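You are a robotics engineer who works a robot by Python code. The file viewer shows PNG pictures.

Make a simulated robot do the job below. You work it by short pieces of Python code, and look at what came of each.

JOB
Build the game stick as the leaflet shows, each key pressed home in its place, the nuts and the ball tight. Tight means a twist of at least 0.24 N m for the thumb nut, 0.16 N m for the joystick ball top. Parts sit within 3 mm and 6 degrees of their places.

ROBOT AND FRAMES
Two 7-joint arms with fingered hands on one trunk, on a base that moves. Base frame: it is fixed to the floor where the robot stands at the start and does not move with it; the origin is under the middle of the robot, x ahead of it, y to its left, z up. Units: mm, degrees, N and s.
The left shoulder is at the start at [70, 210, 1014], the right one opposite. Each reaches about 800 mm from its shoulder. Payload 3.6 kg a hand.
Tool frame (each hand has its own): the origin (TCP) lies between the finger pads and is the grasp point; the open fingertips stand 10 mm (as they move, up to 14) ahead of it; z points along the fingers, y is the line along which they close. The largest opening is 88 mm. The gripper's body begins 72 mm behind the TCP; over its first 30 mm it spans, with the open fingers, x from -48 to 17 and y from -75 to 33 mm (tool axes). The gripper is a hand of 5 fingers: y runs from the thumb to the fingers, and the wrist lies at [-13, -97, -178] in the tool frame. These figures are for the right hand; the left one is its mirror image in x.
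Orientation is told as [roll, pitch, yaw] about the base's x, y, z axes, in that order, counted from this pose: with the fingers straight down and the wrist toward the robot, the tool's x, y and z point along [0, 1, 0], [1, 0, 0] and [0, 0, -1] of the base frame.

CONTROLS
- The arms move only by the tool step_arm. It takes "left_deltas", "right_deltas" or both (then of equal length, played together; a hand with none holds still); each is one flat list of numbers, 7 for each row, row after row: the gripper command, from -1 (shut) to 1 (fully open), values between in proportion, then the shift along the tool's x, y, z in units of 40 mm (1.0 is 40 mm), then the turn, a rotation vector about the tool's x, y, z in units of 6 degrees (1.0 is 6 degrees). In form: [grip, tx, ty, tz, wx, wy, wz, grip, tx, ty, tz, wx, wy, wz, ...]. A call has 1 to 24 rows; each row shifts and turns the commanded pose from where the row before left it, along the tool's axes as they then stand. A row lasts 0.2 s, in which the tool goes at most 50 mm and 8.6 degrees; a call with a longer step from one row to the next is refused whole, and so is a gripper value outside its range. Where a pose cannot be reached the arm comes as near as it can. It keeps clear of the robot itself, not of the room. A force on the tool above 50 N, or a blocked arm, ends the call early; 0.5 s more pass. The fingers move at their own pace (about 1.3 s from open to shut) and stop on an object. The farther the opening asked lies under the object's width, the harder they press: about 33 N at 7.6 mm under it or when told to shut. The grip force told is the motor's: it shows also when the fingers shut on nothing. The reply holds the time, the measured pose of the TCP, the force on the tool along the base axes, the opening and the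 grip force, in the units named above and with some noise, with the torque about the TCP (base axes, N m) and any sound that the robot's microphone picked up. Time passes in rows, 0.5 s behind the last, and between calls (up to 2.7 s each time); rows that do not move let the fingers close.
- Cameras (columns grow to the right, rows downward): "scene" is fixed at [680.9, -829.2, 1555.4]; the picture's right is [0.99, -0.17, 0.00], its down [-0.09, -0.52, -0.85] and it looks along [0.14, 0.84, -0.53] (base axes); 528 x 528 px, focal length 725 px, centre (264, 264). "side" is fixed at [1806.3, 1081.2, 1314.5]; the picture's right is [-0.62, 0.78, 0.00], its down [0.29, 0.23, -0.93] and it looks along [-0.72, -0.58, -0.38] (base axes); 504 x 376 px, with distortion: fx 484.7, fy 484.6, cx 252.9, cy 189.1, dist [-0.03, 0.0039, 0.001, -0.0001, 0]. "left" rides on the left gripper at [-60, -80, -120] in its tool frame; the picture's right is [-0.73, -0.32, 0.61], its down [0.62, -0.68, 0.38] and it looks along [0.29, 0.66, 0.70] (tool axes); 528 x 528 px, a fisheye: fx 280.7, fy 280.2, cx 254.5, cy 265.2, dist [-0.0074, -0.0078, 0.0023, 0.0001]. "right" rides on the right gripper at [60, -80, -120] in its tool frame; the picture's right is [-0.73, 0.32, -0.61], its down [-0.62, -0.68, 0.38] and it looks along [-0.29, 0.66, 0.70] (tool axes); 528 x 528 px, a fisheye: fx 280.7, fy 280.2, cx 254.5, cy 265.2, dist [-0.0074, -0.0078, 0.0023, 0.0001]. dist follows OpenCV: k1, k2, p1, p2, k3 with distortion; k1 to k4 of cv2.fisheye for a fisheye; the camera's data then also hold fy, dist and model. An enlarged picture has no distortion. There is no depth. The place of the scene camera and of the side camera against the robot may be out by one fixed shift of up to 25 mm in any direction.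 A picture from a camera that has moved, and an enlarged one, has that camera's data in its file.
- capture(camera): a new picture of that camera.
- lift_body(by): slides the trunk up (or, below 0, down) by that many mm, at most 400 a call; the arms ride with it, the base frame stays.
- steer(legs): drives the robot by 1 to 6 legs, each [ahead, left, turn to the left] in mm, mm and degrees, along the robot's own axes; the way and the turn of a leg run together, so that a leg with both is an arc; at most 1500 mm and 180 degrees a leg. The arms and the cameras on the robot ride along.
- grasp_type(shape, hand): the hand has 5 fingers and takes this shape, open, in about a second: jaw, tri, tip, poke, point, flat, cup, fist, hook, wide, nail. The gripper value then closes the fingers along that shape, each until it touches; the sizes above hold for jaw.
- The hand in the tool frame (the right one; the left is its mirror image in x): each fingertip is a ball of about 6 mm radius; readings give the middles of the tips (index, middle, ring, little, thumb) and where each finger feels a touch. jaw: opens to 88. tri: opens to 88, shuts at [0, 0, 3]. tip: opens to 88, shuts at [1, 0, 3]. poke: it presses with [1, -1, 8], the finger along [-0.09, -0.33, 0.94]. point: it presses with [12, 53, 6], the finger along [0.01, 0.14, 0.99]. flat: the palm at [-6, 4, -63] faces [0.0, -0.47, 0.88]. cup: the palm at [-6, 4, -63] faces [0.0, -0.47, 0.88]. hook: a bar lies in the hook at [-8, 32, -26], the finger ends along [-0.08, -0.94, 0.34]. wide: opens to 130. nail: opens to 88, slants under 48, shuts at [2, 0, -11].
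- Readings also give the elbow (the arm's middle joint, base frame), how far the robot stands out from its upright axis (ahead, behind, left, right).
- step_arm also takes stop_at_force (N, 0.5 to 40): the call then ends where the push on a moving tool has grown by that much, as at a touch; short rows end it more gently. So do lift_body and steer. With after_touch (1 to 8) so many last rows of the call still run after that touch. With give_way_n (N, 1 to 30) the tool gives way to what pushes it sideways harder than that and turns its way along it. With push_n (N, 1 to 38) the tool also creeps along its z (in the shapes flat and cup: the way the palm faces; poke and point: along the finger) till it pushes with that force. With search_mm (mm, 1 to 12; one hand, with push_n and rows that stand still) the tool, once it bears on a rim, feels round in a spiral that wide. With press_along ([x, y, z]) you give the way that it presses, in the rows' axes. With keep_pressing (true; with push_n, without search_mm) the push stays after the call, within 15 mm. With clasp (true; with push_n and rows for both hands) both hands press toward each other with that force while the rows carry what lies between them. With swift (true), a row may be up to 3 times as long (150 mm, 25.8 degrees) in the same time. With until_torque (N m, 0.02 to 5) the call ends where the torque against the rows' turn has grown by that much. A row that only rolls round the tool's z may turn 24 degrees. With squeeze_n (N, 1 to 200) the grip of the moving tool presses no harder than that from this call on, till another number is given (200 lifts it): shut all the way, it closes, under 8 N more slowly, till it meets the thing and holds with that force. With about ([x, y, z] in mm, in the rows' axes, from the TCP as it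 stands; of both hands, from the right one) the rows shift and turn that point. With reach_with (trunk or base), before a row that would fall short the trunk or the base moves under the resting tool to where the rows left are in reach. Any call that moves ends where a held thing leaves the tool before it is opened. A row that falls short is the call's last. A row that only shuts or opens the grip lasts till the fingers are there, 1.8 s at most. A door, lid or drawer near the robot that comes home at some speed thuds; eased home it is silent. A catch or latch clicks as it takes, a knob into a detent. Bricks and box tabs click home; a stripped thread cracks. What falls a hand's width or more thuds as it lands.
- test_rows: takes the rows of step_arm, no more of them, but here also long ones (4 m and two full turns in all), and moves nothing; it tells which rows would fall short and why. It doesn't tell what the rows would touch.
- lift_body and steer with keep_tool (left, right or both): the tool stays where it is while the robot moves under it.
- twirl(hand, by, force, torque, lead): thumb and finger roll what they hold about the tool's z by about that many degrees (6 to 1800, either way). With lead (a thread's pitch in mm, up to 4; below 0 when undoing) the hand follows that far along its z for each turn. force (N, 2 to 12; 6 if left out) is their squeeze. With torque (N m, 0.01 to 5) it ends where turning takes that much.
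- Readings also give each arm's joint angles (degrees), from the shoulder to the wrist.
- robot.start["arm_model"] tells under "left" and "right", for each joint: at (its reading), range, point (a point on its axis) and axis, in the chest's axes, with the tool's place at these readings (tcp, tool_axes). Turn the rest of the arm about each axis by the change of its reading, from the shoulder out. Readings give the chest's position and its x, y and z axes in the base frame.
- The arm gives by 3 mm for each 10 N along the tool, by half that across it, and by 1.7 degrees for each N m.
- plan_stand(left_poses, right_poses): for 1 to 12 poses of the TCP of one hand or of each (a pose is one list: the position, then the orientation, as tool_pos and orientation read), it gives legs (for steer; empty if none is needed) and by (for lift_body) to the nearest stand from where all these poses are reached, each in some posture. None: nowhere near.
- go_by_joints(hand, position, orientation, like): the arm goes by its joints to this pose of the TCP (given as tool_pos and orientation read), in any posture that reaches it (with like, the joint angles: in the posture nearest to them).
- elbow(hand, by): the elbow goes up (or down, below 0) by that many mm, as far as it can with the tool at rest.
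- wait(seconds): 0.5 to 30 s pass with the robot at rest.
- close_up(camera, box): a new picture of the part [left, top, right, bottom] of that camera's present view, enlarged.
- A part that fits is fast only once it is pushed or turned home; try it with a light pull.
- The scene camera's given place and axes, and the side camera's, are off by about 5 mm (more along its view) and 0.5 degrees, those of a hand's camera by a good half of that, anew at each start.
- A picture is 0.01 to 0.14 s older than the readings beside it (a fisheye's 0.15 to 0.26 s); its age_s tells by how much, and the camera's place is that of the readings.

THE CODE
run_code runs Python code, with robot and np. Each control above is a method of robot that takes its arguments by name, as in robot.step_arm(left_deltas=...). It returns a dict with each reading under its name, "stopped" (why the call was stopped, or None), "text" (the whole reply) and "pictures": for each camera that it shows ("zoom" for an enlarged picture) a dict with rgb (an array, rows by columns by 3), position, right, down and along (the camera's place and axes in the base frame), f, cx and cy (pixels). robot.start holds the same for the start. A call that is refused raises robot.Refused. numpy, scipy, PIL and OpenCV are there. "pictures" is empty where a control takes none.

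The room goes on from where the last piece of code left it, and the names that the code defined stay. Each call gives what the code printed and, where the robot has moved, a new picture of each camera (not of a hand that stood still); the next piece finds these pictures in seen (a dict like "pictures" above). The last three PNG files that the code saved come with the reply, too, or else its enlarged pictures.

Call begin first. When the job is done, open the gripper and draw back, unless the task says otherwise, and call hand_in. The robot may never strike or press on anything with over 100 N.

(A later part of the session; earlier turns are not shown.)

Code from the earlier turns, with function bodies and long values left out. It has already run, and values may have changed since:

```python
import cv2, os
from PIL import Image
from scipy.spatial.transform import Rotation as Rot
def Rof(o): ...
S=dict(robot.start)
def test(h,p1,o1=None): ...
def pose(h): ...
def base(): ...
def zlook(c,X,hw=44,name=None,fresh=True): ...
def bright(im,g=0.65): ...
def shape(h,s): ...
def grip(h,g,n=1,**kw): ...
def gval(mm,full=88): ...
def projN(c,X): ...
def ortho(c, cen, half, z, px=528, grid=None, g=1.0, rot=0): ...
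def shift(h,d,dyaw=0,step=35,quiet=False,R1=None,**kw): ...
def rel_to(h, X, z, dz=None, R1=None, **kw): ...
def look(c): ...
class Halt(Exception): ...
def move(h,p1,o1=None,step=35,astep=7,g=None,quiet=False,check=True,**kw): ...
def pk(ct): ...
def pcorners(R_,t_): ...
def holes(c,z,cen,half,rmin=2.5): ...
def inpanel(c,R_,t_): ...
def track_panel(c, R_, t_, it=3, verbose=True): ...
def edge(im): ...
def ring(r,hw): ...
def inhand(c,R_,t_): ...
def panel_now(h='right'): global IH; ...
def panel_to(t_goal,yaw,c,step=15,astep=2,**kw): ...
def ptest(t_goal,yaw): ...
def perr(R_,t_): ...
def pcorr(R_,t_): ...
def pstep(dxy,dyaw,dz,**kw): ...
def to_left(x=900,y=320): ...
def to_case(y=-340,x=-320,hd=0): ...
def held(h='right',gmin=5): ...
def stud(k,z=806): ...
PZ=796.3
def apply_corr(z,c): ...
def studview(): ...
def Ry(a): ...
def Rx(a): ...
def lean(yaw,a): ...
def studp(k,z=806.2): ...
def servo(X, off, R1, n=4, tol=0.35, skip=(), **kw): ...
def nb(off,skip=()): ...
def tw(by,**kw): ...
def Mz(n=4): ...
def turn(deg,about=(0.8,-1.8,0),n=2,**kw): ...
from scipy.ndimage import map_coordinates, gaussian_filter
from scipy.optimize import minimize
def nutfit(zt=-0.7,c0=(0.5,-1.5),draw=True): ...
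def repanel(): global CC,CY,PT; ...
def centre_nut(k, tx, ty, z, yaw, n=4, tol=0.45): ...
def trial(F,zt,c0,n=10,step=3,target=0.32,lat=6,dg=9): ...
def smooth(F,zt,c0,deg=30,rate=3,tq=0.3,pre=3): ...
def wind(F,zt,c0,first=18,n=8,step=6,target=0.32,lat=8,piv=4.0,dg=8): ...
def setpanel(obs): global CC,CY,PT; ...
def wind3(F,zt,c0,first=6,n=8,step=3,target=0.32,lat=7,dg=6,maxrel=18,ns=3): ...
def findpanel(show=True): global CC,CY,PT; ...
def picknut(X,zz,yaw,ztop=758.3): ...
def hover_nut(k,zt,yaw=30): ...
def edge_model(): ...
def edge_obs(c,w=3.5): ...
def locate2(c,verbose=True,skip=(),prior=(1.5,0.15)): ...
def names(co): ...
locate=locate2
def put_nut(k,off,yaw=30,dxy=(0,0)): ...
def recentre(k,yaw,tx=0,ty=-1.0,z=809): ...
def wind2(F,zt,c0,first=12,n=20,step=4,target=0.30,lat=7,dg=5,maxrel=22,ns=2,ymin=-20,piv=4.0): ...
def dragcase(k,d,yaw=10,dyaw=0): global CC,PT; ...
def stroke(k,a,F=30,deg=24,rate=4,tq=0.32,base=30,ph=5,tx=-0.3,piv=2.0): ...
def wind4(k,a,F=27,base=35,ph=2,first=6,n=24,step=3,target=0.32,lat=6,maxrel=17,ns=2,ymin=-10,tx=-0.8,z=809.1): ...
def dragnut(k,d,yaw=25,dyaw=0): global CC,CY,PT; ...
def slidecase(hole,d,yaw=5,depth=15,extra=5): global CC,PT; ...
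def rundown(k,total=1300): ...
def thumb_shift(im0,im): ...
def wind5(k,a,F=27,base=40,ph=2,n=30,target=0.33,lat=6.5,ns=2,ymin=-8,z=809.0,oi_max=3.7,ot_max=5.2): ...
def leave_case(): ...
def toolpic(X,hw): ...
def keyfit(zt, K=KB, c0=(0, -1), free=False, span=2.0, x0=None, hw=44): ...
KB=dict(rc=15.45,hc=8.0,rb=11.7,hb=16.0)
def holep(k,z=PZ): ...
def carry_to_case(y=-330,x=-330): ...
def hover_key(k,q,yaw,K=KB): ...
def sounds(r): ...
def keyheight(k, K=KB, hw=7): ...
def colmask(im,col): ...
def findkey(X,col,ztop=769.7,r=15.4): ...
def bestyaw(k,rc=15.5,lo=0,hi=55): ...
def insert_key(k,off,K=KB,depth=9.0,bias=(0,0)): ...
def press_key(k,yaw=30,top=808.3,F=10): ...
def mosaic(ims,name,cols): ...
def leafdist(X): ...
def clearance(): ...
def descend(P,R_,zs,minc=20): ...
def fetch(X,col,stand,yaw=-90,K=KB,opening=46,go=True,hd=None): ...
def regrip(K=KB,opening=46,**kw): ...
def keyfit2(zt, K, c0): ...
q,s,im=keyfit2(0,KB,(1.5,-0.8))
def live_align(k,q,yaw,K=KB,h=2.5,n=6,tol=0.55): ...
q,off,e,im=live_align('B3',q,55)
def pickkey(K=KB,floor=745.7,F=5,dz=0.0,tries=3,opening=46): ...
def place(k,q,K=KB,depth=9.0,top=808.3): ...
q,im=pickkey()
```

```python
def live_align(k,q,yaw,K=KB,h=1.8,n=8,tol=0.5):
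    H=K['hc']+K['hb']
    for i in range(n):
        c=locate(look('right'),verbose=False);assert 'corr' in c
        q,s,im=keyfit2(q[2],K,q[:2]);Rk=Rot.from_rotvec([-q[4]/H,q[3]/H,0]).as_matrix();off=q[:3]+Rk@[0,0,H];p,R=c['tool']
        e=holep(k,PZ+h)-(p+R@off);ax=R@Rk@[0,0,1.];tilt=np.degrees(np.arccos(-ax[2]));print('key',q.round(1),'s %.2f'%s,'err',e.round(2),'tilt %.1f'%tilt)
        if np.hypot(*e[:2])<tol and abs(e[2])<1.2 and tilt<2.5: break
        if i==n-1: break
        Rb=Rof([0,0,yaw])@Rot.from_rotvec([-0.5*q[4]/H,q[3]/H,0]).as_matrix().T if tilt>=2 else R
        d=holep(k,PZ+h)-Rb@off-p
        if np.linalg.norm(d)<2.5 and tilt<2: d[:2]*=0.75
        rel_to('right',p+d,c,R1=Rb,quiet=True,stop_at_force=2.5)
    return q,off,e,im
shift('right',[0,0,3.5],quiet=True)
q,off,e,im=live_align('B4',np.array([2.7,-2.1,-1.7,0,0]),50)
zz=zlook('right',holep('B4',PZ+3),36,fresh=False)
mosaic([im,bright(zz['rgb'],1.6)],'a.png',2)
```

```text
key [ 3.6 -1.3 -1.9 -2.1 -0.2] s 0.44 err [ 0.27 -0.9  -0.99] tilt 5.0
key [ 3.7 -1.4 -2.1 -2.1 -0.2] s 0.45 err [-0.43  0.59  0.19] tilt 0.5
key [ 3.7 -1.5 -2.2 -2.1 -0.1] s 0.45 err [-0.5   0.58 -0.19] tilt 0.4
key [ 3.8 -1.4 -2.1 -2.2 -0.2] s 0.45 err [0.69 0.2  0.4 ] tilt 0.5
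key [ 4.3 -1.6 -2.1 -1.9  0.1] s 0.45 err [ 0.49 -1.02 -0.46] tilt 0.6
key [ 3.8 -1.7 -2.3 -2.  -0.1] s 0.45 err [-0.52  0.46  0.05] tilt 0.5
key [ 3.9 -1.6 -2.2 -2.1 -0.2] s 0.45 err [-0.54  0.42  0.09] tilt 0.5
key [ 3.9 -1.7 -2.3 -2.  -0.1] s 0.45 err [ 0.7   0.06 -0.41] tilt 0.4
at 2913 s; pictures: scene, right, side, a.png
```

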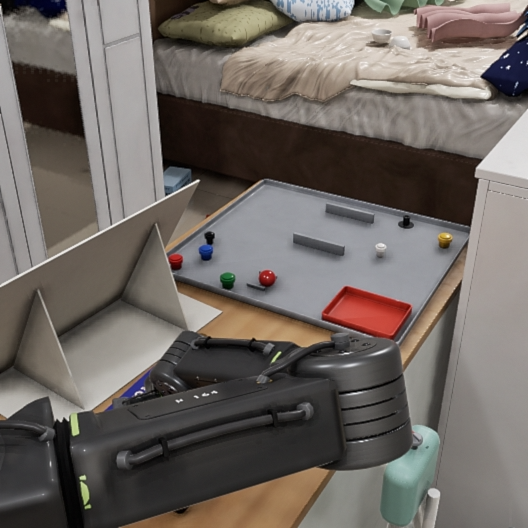

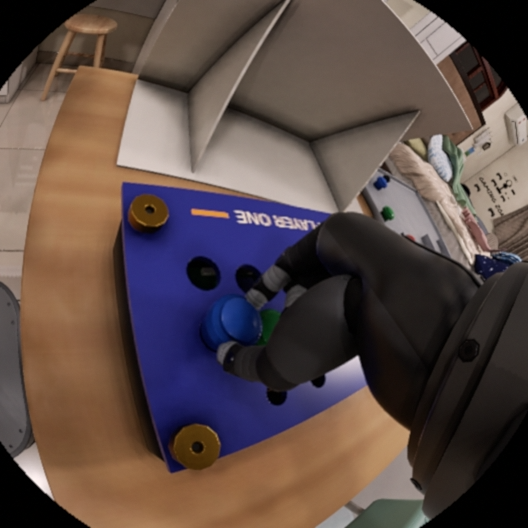

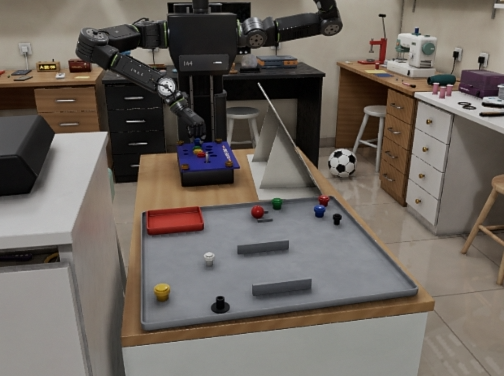

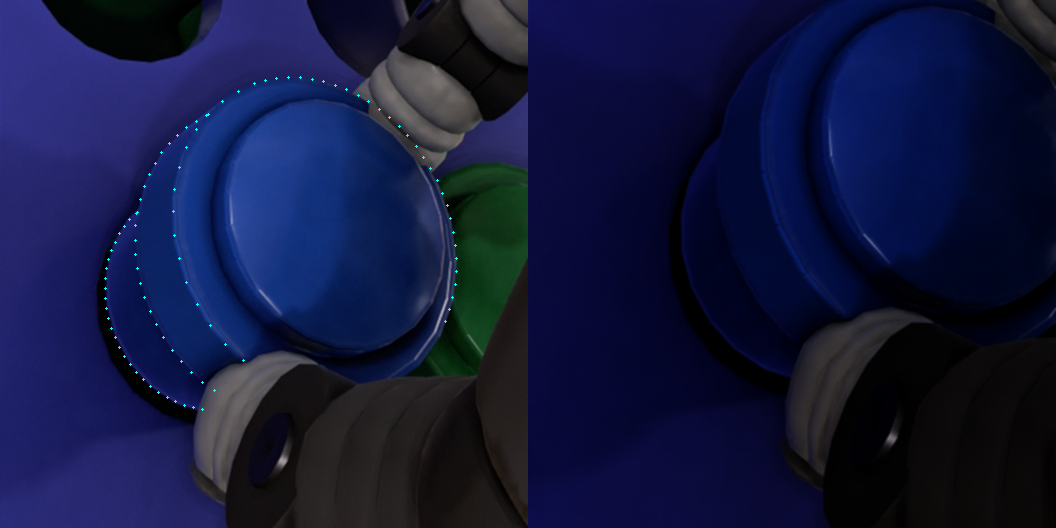

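```python
import inspect
q,off,e,im=live_align('B4',q,50,n=3)
print(q,off,e)
if np.hypot(*e[:2])<0.9:
    insert_key('B4',off,bias=e[:2])
    print(press_key('B4'))
```

```text
key [ 3.8 -1.7 -2.3 -2.  -0.1] s 0.45 err [ 0.71  0.06 -0.39] tilt 0.5
key [ 3.9 -1.7 -2.3 -2.  -0.1] s 0.45 err [ 0.71  0.04 -0.39] tilt 0.5
key [ 3.9 -1.6 -2.2 -2.1 -0.2] s 0.45 err [-0.39 -0.79  0.76] tilt 0.5
[ 3.86 -1.63 -2.23 -2.08 -0.16] [ 1.79 -1.79 21.68] [-0.39 -0.79  0.76]
pt [ 119.95 -388.85  786.52] F [-0.2  -0.72  0.25] M [-0.01, 0.01, -0.01] gap 22.7 [-0.7, 13.0, 2.9] [-0.5, -16.2, 1.2]
stopped False [] key [ 3.9 -2.3] 0.3
[]
poke [[2.2, 2.1, 3.4], [-7.0, -3.1, -37.9], [-20.9, -6.5, -41.9], [-32.4, -7.0, -46.8], [10.6, 1.2, -33.1]] 0.2
err [ -1.84  -2.66 -19.8 ] ori [ 5.1  0.1 50.1]
err [-1.15 -0.    0.6 ] ori [ 0.  -0.1 29.8]
touch ['heard: snap']
pt [ 121.52 -387.99  808.03] F [ 0.61 -0.7   2.04] M [0.01, 0.01, 0.02] gap 0.2 [4.4, 2.0, 9.5] None
push [] None [ 1.6  0.2 12.3]
pt [ 120.66 -388.2   807.89] F [ 0.99  0.76 11.35] M [0.06, 0.06, 0.01] gap 0.2 [3.7, 3.6, 8.7] None
['heard: snap']
at 2931 s; pictures: scene, right, side, a.png
```

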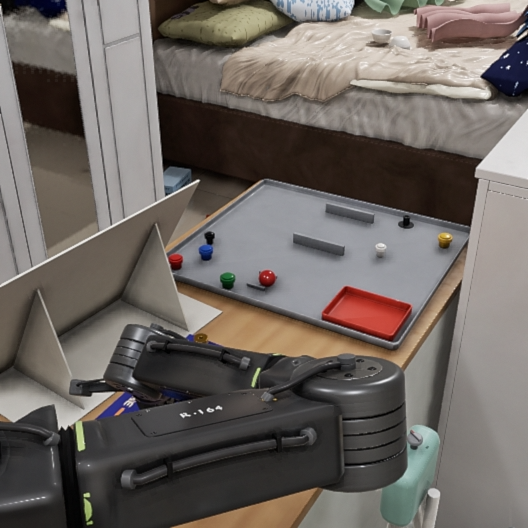

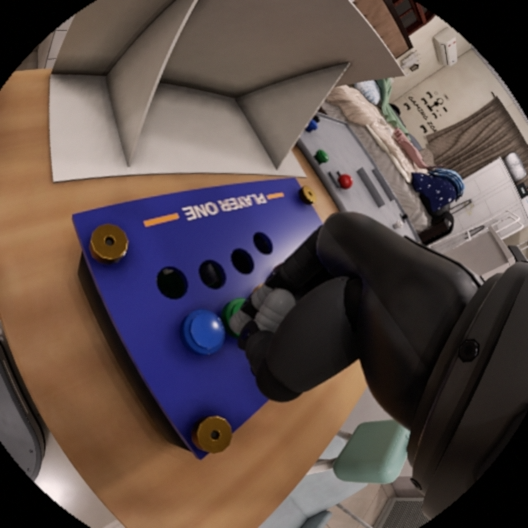

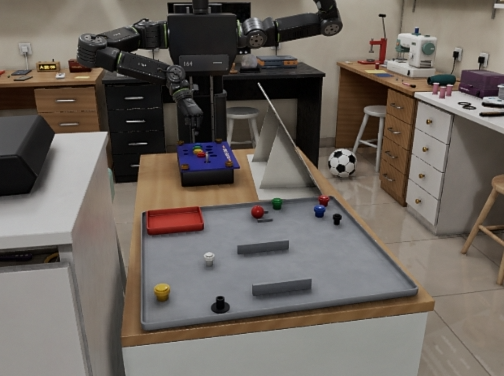

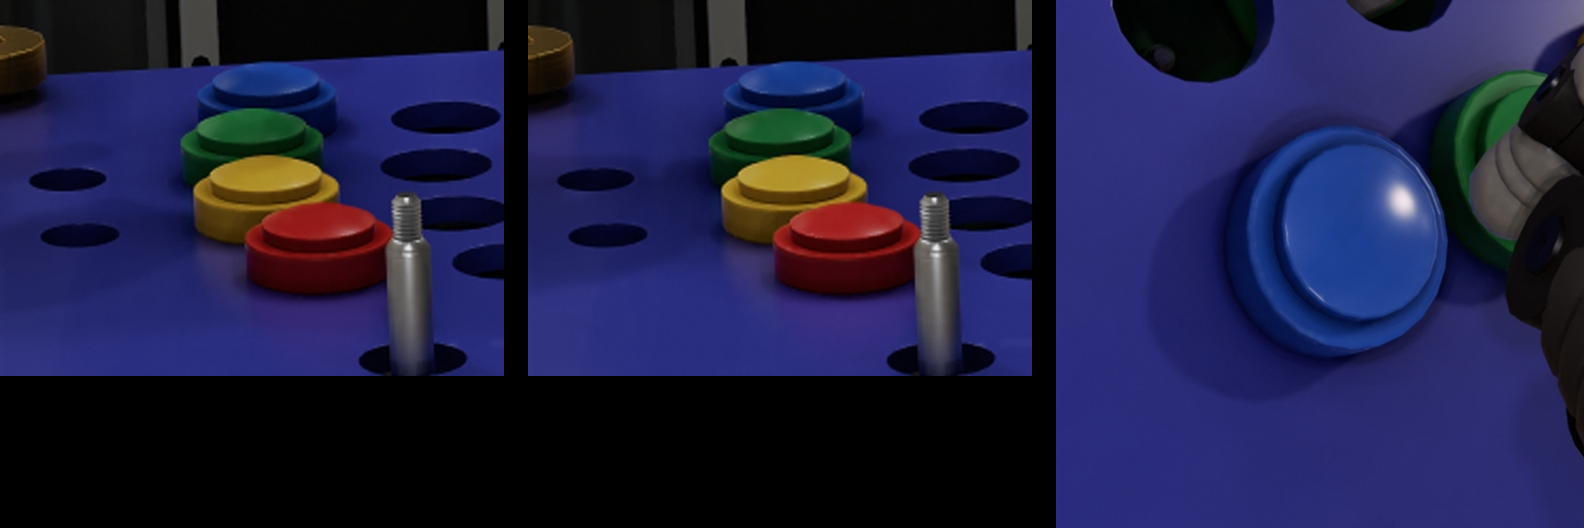

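```python
def handclear(p,R):
    return [round(leafdist(p+R@np.array(v))-r) for v,r in(([-13,-97,-178],48),([-14,-55,-120],42),([-15,-10,-75],45),([-35,10,-45],22),([0,-30,0],10),([0,30,0],10),([60,-80,-120],28))]
for P in ([555,-205],[565,-70],[628,-105]):
  for yw in range(-200,-80,15):
    print(P,yw,handclear(np.array([P[0],P[1],769.]),Rof([0,0,yw])),min(min(handclear(np.array([P[0],P[1],z]),Rof([0,0,yw]))) for z in range(769,1100,20)))
```

```text
[555, -205] -200 [96, 61, 17, 28, 65, 9, 95] 9
[555, -205] -185 [97, 61, 13, 18, 67, 7, 104] 7
[555, -205] -170 [92, 57, 9, 9, 67, 7, 112] 7
[555, -205] -155 [81, 49, 5, 1, 64, 10, 117] 1
[555, -205] -140 [65, 38, 0, -5, 60, 14, 119] -5
[555, -205] -125 [45, 25, -5, -9, 54, 20, 114] -9
[555, -205] -110 [23, 11, -9, -11, 47, 27, 103] -11
[555, -205] -95 [0, -4, -12, -11, 40, 34, 86] -12
[565, -70] -200 [109, 74, 29, 44, 75, 19, 84] 19
[565, -70] -185 [118, 77, 27, 35, 77, 17, 103] 17
[565, -70] -170 [123, 78, 23, 26, 77, 17, 118] 17
[565, -70] -155 [125, 76, 20, 17, 74, 20, 127] 17
[565, -70] -140 [124, 72, 15, 8, 70, 24, 132] 8
[565, -70] -125 [119, 67, 11, 1, 64, 30, 134] 1
[565, -70] -110 [113, 59, 6, -1, 57, 37, 133] -1
[565, -70] -95 [104, 50, 2, -1, 50, 44, 128] -1
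[628, -105] -200 [168, 134, 90, 101, 138, 82, 147] 82
[628, -105] -185 [172, 134, 86, 91, 140, 80, 166] 80
[628, -105] -170 [171, 131, 82, 82, 140, 80, 181] 80
[628, -105] -155 [167, 125, 78, 74, 137, 83, 190] 74
[628, -105] -140 [158, 116, 73, 68, 133, 87, 192] 68
[628, -105] -125 [146, 105, 68, 64, 127, 93, 189] 64
[628, -105] -110 [130, 93, 64, 62, 120, 100, 181] 62
[628, -105] -95 [112, 79, 61, 62, 113, 107, 170] 61
at 2931 s; pictures: none, as the robot has not moved
```

```python
shape('right','tip');grip('right',gval(46),squeeze_n=6);leave_case();to_left(x=1030,y=305)
print(base())
for yw in (-140,-155,-170,-185):
    print(yw,test('right',np.array([600,-205,1040.]),Rof([0,0,yw]))[:150].replace('\n',' '),'|',test('right',np.array([555,-205,770.]),Rof([0,0,yw]))[:250].replace('\n',' '))
```

```text
tip [[0.1, 48.4, 2.2], [-7.5, -3.7, -40.1], [-21.1, -6.6, -45.9], [-31.2, -6.9, -52.1], [0.0, -46.5, 2.4]] 78.0
right pos [ 144.2 -520.1 1089.8] ori [ 0.1 -0.2  0.4] F [0.  0.3 1.6] M [ 0.03 -0.   -0.01] gap 45.3 gf 0.1 
[131.9, 56.7, -114.3, 125.6, 79.9, -71.8, 69.8]
base [903. 418.] heading -88.2 chest z 1151.3 stop None
base [1026.  310.] heading -90.2 chest z 1151.1 stop None
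(array([1026.33,  309.98,    0.  ]), -90.19999999999999)
-140 every row is in reach right fingertips at the last pose, as now bent (base frame): [[839.0, 372.0, 1037.0], [832.0, 403.0, 1080.0], [819.0, 406.0, 108 | every row is in reach right fingertips at the last pose, as now bent (base frame): [[810.0, 338.0, 767.0], [803.0, 369.0, 810.0], [789.0, 372.0, 816.0], [780.0, 373.0, 822.0], [811.0, 395.0, 767.0]]
-155 right hand would fall short: row 8 (row 8: joint 3, 6 at its end (1 is at the shoulder); short by 6.0 mm and 2.0 degrees; another posture of the arm r | every row is in reach right fingertips at the last pose, as now bent (base frame): [[802.0, 339.0, 767.0], [804.0, 370.0, 810.0], [792.0, 377.0, 816.0], [783.0, 381.0, 822.0], [818.0, 393.0, 767.0]]
-170 right hand would fall short: row 8, 9, 10 (row 8: joint 3, 6 at its end (1 is at the shoulder); short by 13.0 mm and 4.0 degrees; another posture of t | every row is in reach right fingertips at the last pose, as now bent (base frame): [[796.0, 342.0, 767.0], [806.0, 372.0, 810.0], [795.0, 382.0, 816.0], [788.0, 387.0, 822.0], [825.0, 390.0, 767.0]]
-185 right hand would fall short: row 8, 9, 10, 11, 12 (row 8: joint 3, 6 at its end (1 is at the shoulder); short by 11.0 mm and 4.0 degrees; another post | every row is in reach right fingertips at the last pose, as now bent (base frame): [[790.0, 346.0, 768.0], [807.0, 373.0, 811.0], [800.0, 385.0, 817.0], [794.0, 392.0, 823.0], [831.0, 386.0, 768.0]]
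at 2957 s; pictures: scene, right, left, side
```

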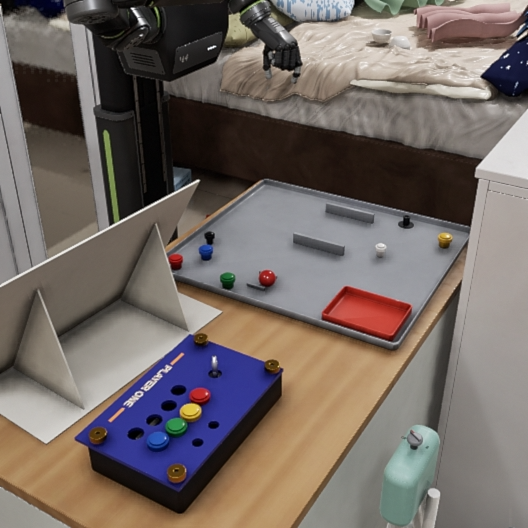

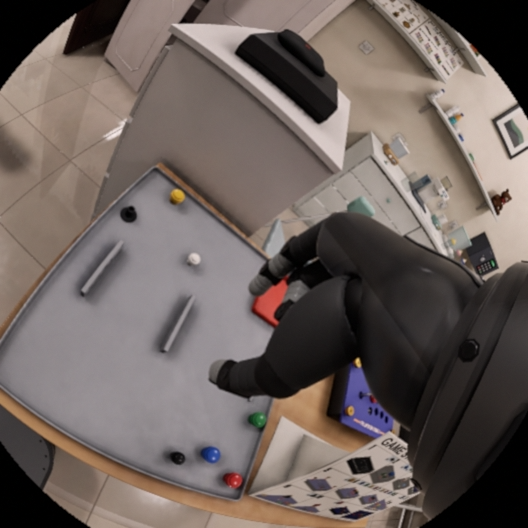

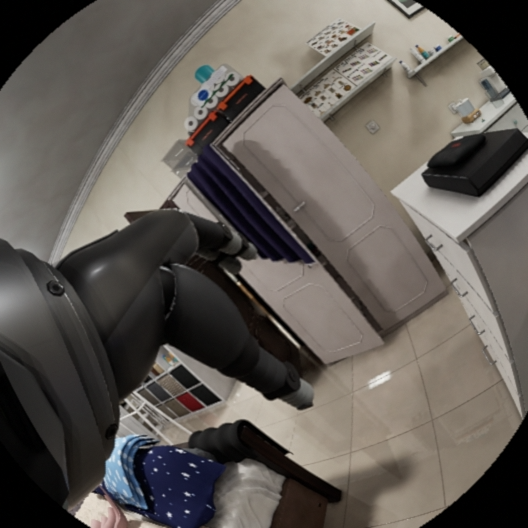

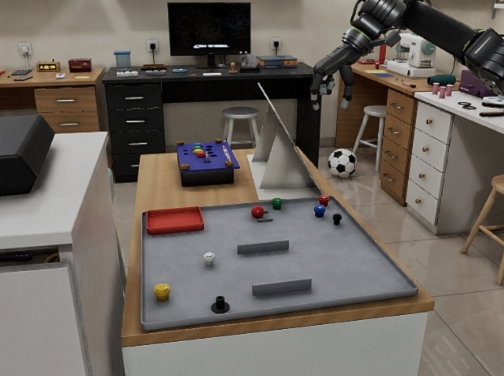

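```python
descend([720,-190],[0,0,-125],(1040,))
descend([680,-205],[0,0,-150],(950,))
descend([650,-205],[0,0,-168],(870,840))
c=look('right');im=ortho(c,[560,-205],120,769.7,px=600)
zz=zlook('right',[555,-205,760],80)
mosaic([im,zz['rgb']],'a.png',2)
P,c=findkey(np.array([555,-205.]),'green')
```

```text
clear by [256. 167.] elbow [ 558.  106. 1248.]
clear by [206. 125.] elbow [ 580.   61. 1242.]
clear by [150. 103.] elbow [ 602.   21. 1191.]
green at [ 563.25 -208.25] fill 0.85
at 2974 s; pictures: scene, right, side, a.png
```

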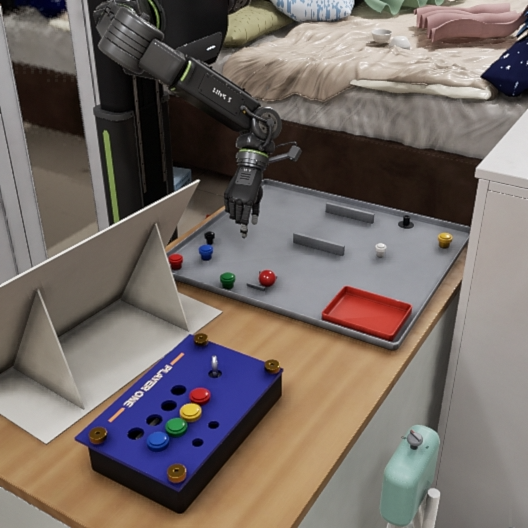

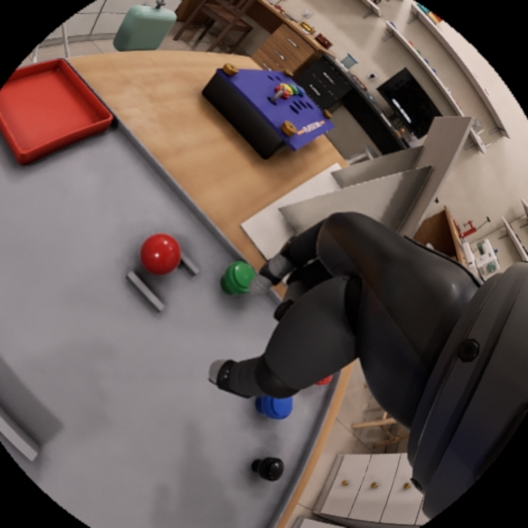

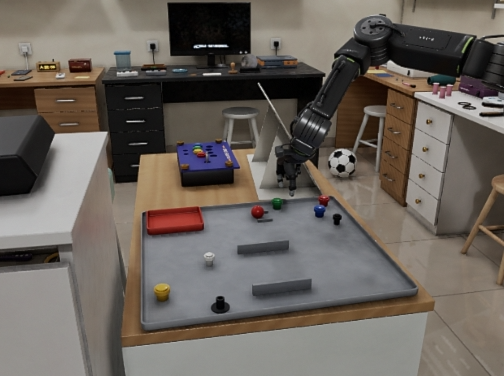

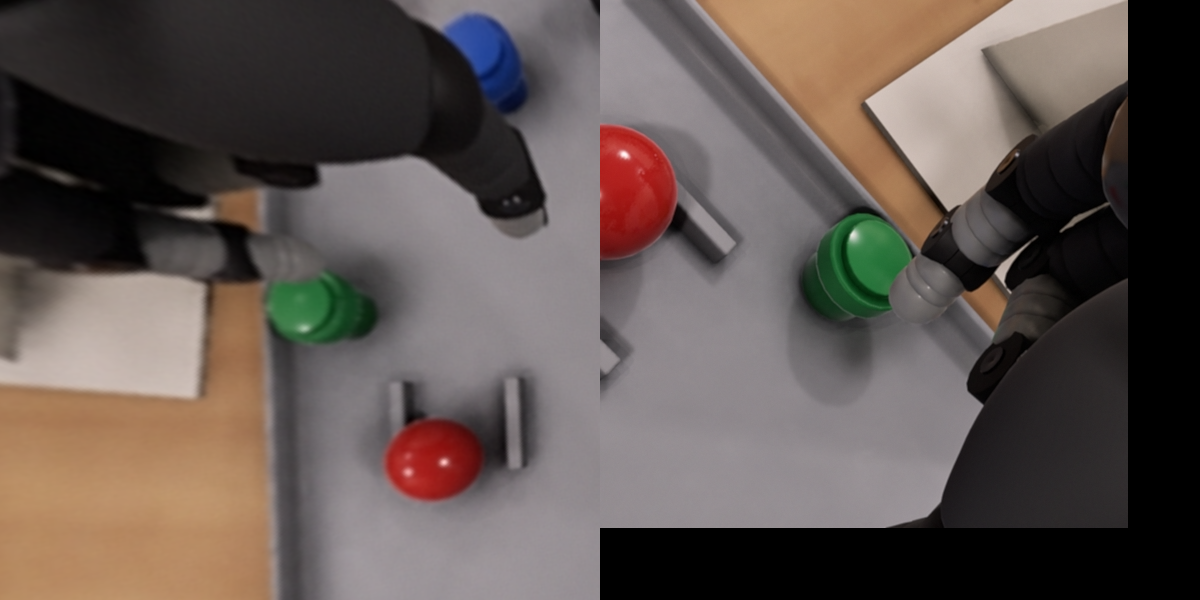

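```python
rel_to('right',[P[0]+15,P[1],815],c,R1=[0,0,-168],quiet=True,stop_at_force=4);print(np.round(clearance()),S['stopped'])
P,c=findkey(P,'green')
rel_to('right',[P[0],P[1],769.7+17],c,R1=[0,0,-168],quiet=True,stop_at_force=4);print(np.round(clearance()),S['stopped'])
q,im=pickkey(F=6);mosaic([im],'a.png',1)
```

```text
[92. 30.] None
green at [ 563.  -206.5] fill 0.96
[79. 16.] None
key at [ 0.  -0.1] s 0.50 dz 0.4 after 1
zt -1.1 in hand [-0.22  0.49 -0.49 -0.82 -0.04] s 0.43 26.5 [[0.1, 15.6, 3.4], None, None, None, [-0.6, -16.0, 1.9]]
at 2987 s; pictures: scene, right, side, a.png
```

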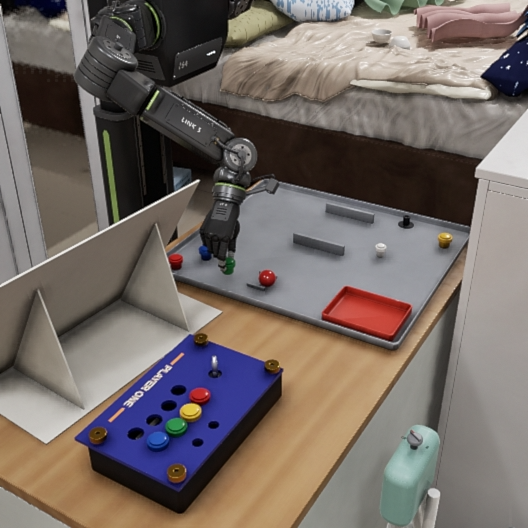

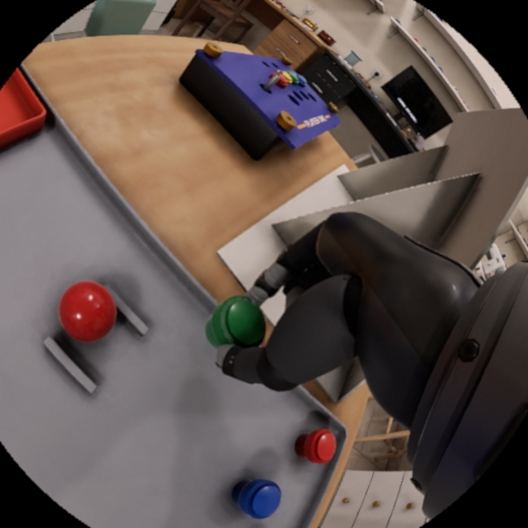

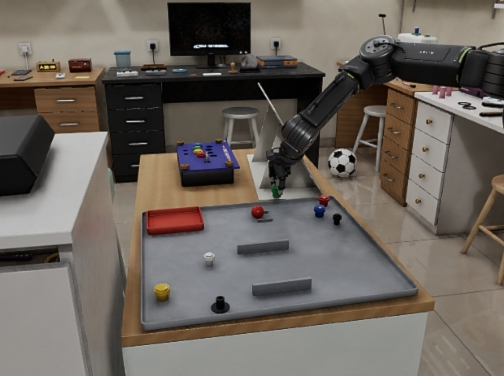

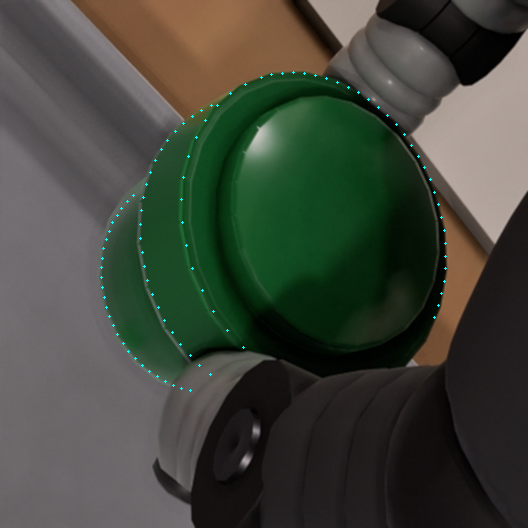

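```python
zb=zlook('right',[615,-268,762],45);Image.fromarray(zb['rgb']).save('ball.png')
move('right',[660,-205,840],[0,0,-160],quiet=True,stop_at_force=5)
move('right',[720,-190,940],[0,0,-125],quiet=True)
carry_to_case()
print(place('F1',q))
```

```text
right pos [ 834.  -158.4 1087.7] ori [  0.2  -0.2 -90.3] F [ 0.8 -0.4  0.4] M [ 0.    0.   -0.02] gap 25.1 gf 6.2 
base [-457.  396.] heading -90.1 chest z 1149.3 stop None
base [-470. -329.] heading 0.3 chest z 1149.5 stop None
base [-329. -335.] heading 0.2 chest z 1151.4 stop None
yaw (8.0, 30)
in hand [ 0.41 -0.26 -0.94 -0.28  0.51] s 0.47
err [  0.02   0.9  -36.5 ] ori [-0.2  0.2 30.2]
err [ 0.96 -0.34  1.29] ori [-0.2 -0.1 30.2]
end [ 0.34 -0.01 -0.24]
key [ 0.6 -0.7 -1.6 -0.4  0.1] s 0.46 err [  1.04   0.29 -16.05] tilt 0.7
key [ 0.9 -1.1 -1.9 -0.6  0.6] s 0.46 err [-0.4  -1.3  -0.28] tilt 1.8
key [ 0.8 -1.1 -1.8 -0.5  0.7] s 0.47 err [-0.13  0.5   0.14] tilt 1.8
key [ 0.3 -0.9 -1.8 -0.7  0.6] s 0.46 err [-0.58  1.14 -0.03] tilt 2.1
key [ 0.3 -0.9 -1.8 -0.7  0.6] s 0.46 err [ 0.32  0.26 -0.26] tilt 0.8
pt [ 224.88 -345.46  787.77] F [-0.28 -0.17 -0.31] M [0.03, 0.01, 0.0] gap 25.8 [1.2, 15.1, 3.1] [-0.2, -16.4, 2.0]
stopped False [] key [ 0.4 -0.5] 0.34
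[]
poke [[2.0, 2.5, 2.7], [-7.6, -2.3, -36.3], [-20.8, -6.2, -44.0], [-31.8, -7.2, -47.0], [8.0, 1.0, -33.5]] 0.0
err [ -1.93  -2.19 -19.67] ori [ 1.5  0.7 30.3]
err [-0.09 -0.76 -0.05] ori [ 0.   0.4 29.8]
touch ['heard: snap']
pt [ 224.27 -343.51  808.22] F [ 1.   -0.46  2.03] M [0.0, 0.02, 0.01] gap 0.0 [4.6, 4.1, 9.2] None
push [] None [ 3.6  0.4 10.8]
pt [ 223.5  -343.66  808.29] F [ 3.55  0.82 10.58] M [0.06, -0.01, 0.0] gap 0.0 [4.1, 3.5, 8.9] None
['heard: snap']
at 3046 s; pictures: scene, right, left, side, ball.png, h.png, a.png
```

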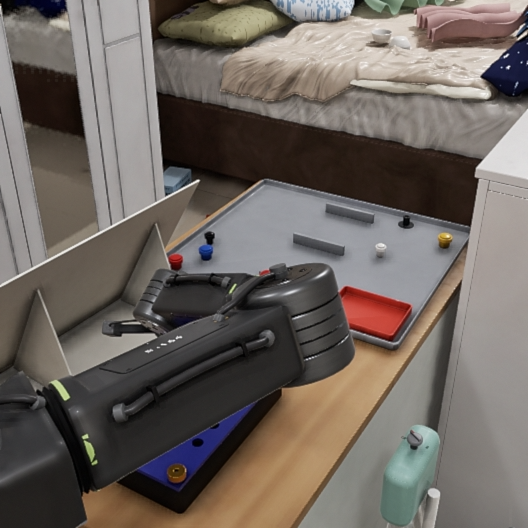

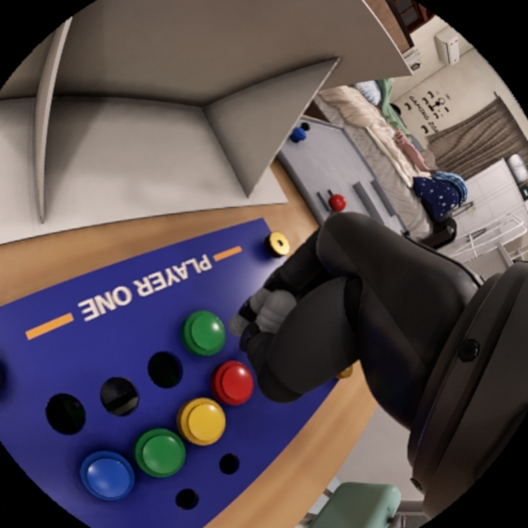

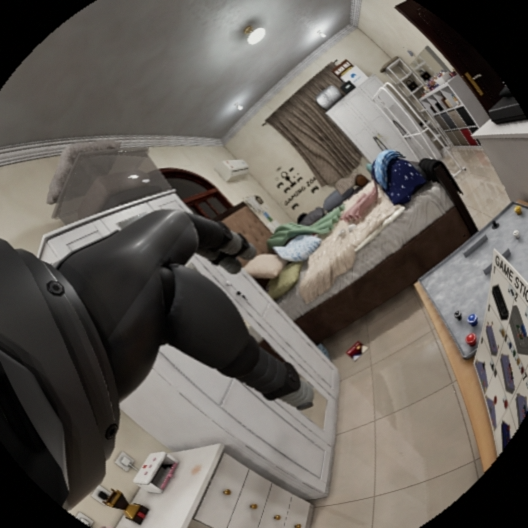

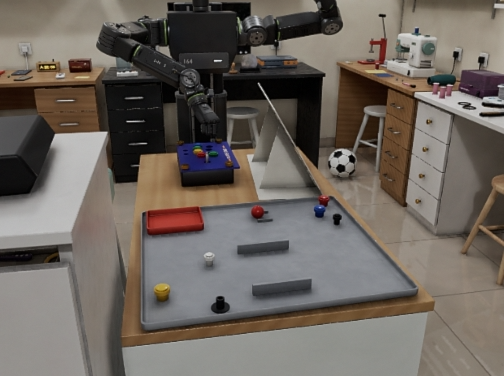

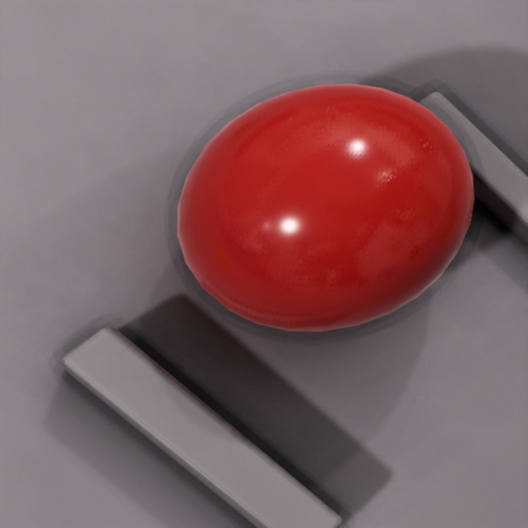

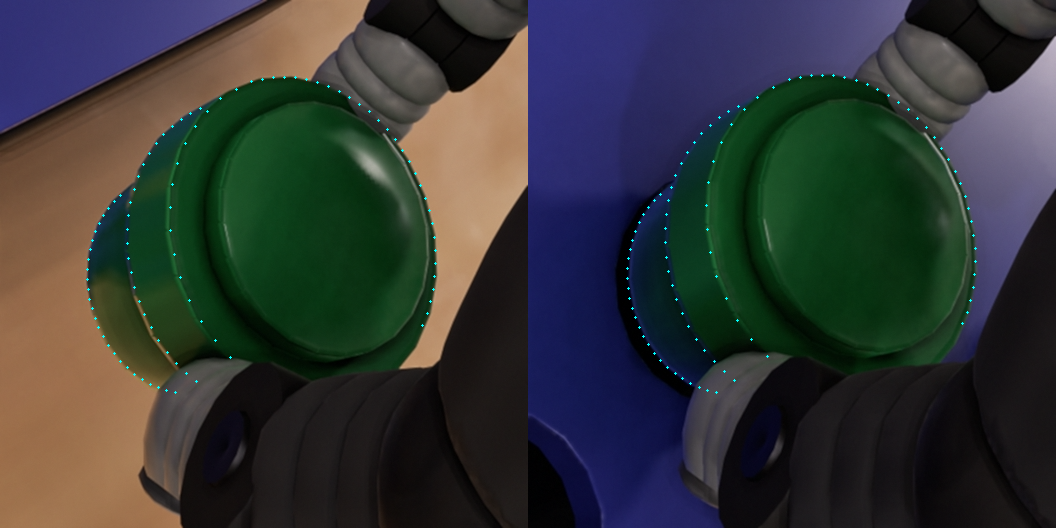

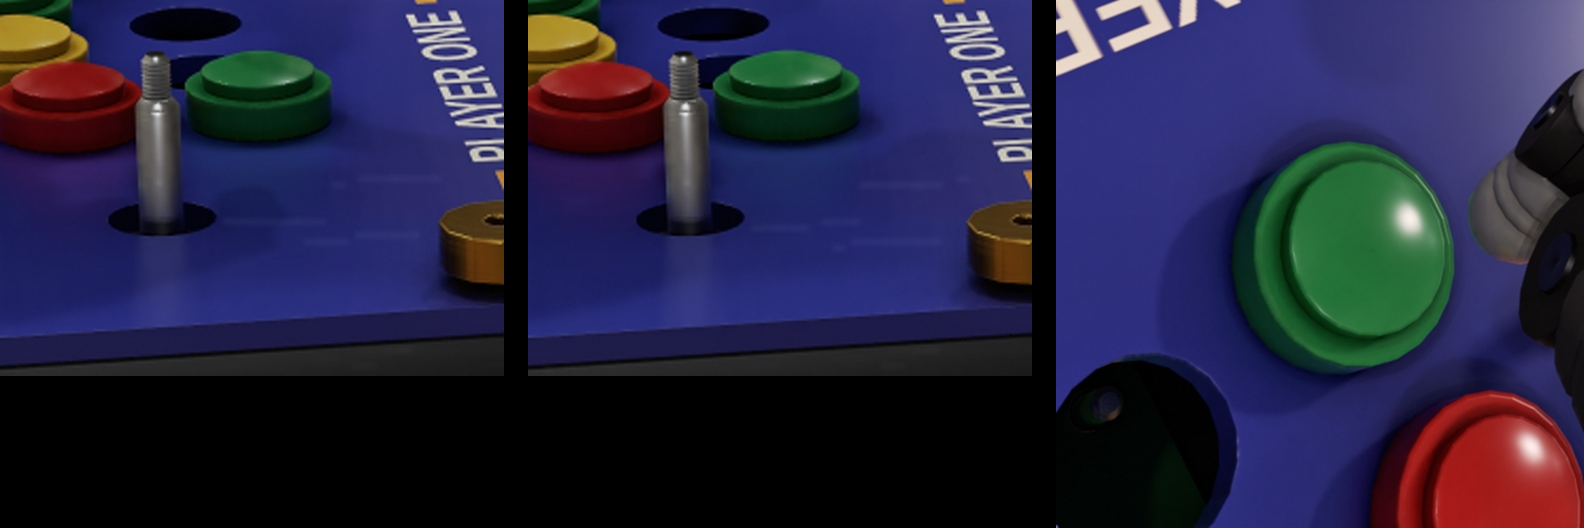

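```python
def fetch2(X,col,yaw,K=KB,opening=46,stand=(1030,305),go=True,back=70):
    X=np.array(X,float);ztop=745.7+K['hc']+K['hb']
    if go:
        shape('right','tip');grip('right',gval(opening),squeeze_n=6);leave_case();to_left(x=stand[0],y=stand[1])
    descend([720,-190],[0,0,-125],(1040,))
    descend([max(680,X[0]+back),(X[1]-190)/2],[0,0,(yaw-125)/2],(950,))
    descend([X[0]+back,X[1]],[0,0,yaw],(870,840))
    descend([X[0]+15,X[1]],[0,0,yaw],(ztop+50,),minc=10)
    P,c=findkey(X,col,ztop,K['rc'])
    rel_to('right',[P[0],P[1],ztop+17],c,R1=[0,0,yaw],quiet=True,stop_at_force=4);print('clear',np.round(clearance()),S['stopped'])
    return c
def back_out():
    p,R=pose('right')
    move('right',[max(660,p[0]+30),p[1]-10,840],quiet=True,stop_at_force=5)
    move('right',[720,-190,940],[0,0,-125],quiet=True)
c=fetch2([635,-108],'blue',-140)
q,im=pickkey(F=6);mosaic([im],'a.png',1)
```

```text
tip [[-0.8, 47.4, 2.6], [-7.2, -2.7, -39.0], [-20.8, -5.5, -45.2], [-29.5, -7.0, -51.5], [-0.5, -46.8, 2.6]] 80.3
right pos [ 140.7 -522.3 1090.5] ori [ 0.1 -0.2  0. ] F [ 0.  -0.8 -0.1] M [0.02 0.01 0.02] gap 46.2 gf 0.2 
[133.3, 57.4, -115.2, 126.5, 80.3, -72.0, 70.0]
base [867. 366.] heading -92.3 chest z 1151.0 stop None
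base [1037.  309.] heading -90.1 chest z 1149.5 stop None
clear by [258. 171.] elbow [ 559.  106. 1246.]
clear by [225. 142.] elbow [ 546.  116. 1214.]
clear by [203. 145.] elbow [ 559.   84. 1184.]
clear by [176.  91.] elbow [ 530.  134. 1154.]
blue at [ 632.75 -106.75] fill 0.92
clear [158.  70.] None
key at [-0.  -0.8] s 0.50 dz 0.1 after 2
zt -0.8 in hand [-0.16 -0.07 -0.26 -0.61  0.2 ] s 0.41 25.9 [[0.1, 15.2, 2.9], None, None, None, [-0.4, -15.8, 2.3]]
at 3103 s; pictures: scene, right, left, side, a.png
```

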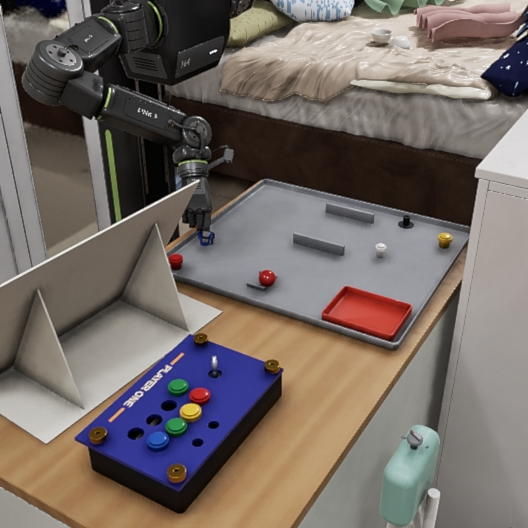

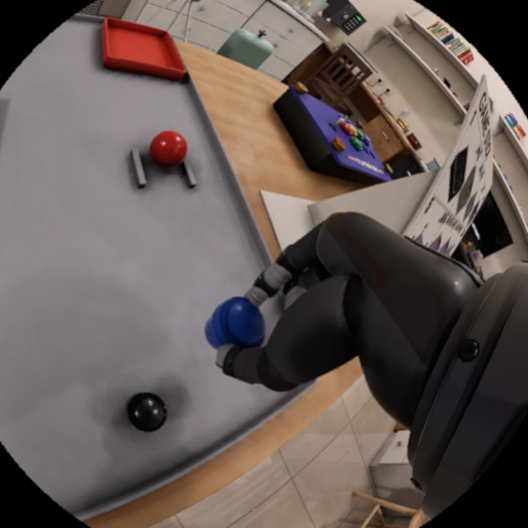

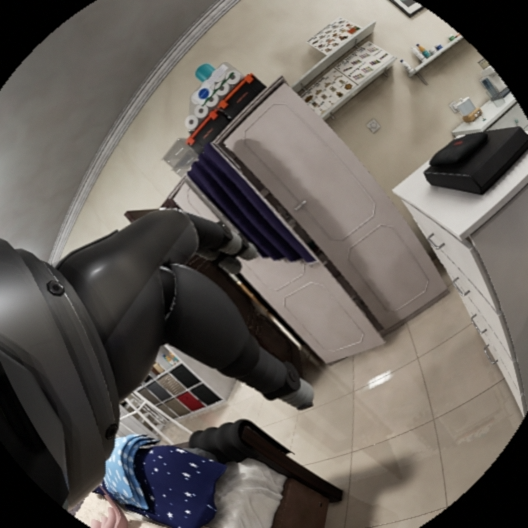

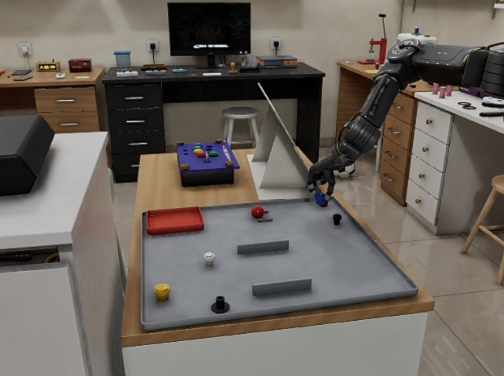

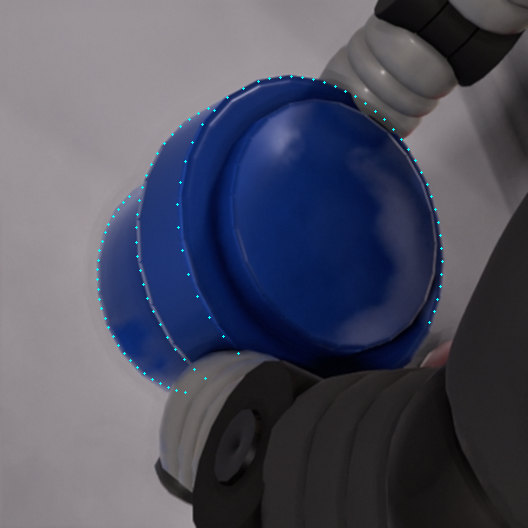

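```python
back_out();carry_to_case()
print(place('F2',q))
```

```text
right pos [ 832.  -164.8 1090.8] ori [ -0.2   0.  -93.5] F [0.6 0.2 0.1] M [-0.02 -0.03  0.02] gap 9.9 gf 0.1 STOP stopped in row 6 (right hand): the held thing left the tool; the commanded pose is now the measured one
Traceback (most recent call last):
  File "code209", line 3, in carry_to_case
    shift('right',[0,0,80],quiet=True);tuck('right')
                                       ~~~~^^^^^^^^^
  File "code94", line 8, in tuck
    move(h,rel(470,190 if h=='left' else -190,z),[0,0,a],**kw)
    ~~~~^^^^^^^^^^^^^^^^^^^^^^^^^^^^^^^^^^^^^^^^^^^^^^^^^^^^^^
  File "code71", line 9, in move
    r=run(h,mkrows(p0,Ra,p1,Rb,G[h],step,astep),**kw)
  File "code64", line 14, in run
    st(h);raise Halt(r['stopped'])
          ^^^^^^^^^^^^^^^^^^^^^^^^
Halt: stopped in row 6 (right hand): the held thing left the tool; the commanded pose is now the measured one
at 3110 s; pictures: scene, right, side
```

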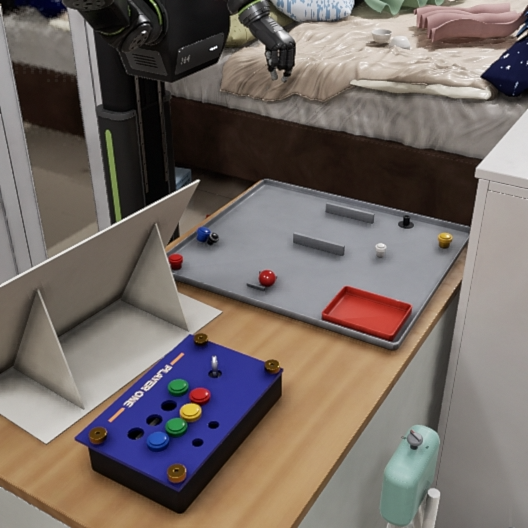

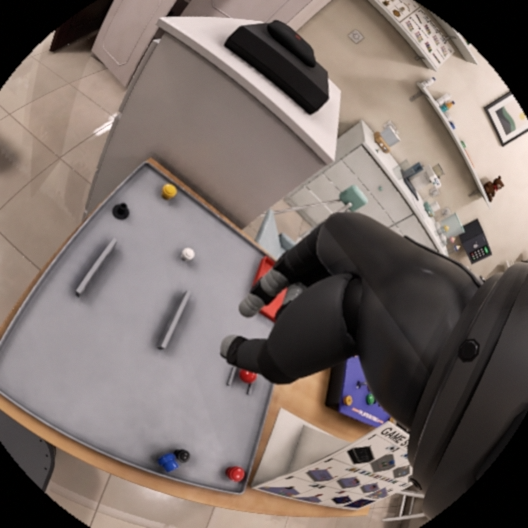

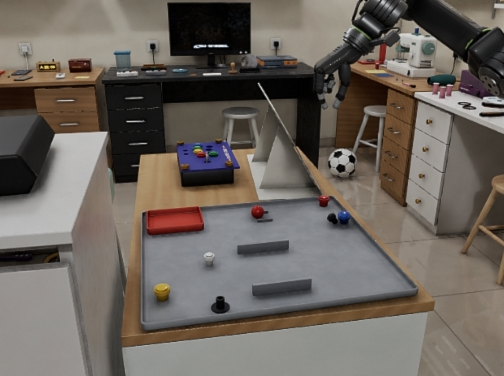

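```python
print(S['text'][-600:])
grip('right',gval(60))
a=zlook('side',[690,-70,755],16);b=zlook('scene',[690,-70,755],30)
descend([760,-150],[0,0,-125],(1000,))
descend([720,-100],[0,0,-130],(900,850))
c=look('right');im=ortho(c,[690,-70],80,757,px=528)
mosaic([a['rgb'],b['rgb'],im],'a.png',3)
```

```text
, [0.0, -13.0, 2.8]]
right_joint angles: [142.1, 54.6, -125.2, 126.0, 82.6, -68.6, 72.9]
right_elbow: [602.8, 591.7, 1292.3]
right joints allow a turn about the tool's z of: [70.0, -110.0]
trunk travel left (down, up): [-684.0, 256.0]
robot x, y, heading: [741.1, 1066.5, -41.3]
stands out: [519.0, 267.0, 580.0, 519.0]
chest position: [744.2, 1060.1, 1148.4]
chest axes: [[0.7512, -0.6601, -0.0017], [0.6601, 0.7512, 0.0], [0.0013, -0.0012, 1.0]]
heard: thud
stops so far: 4, the hardest at 60 N
stopped in row 6 (right hand): the held thing left the tool; the commanded pose is now the measured one
clear by [273. 200.] elbow [ 574.   93. 1265.]
clear by [214. 156.] elbow [ 549.  101. 1176.]
at 3126 s; pictures: scene, right, side, a.png
```

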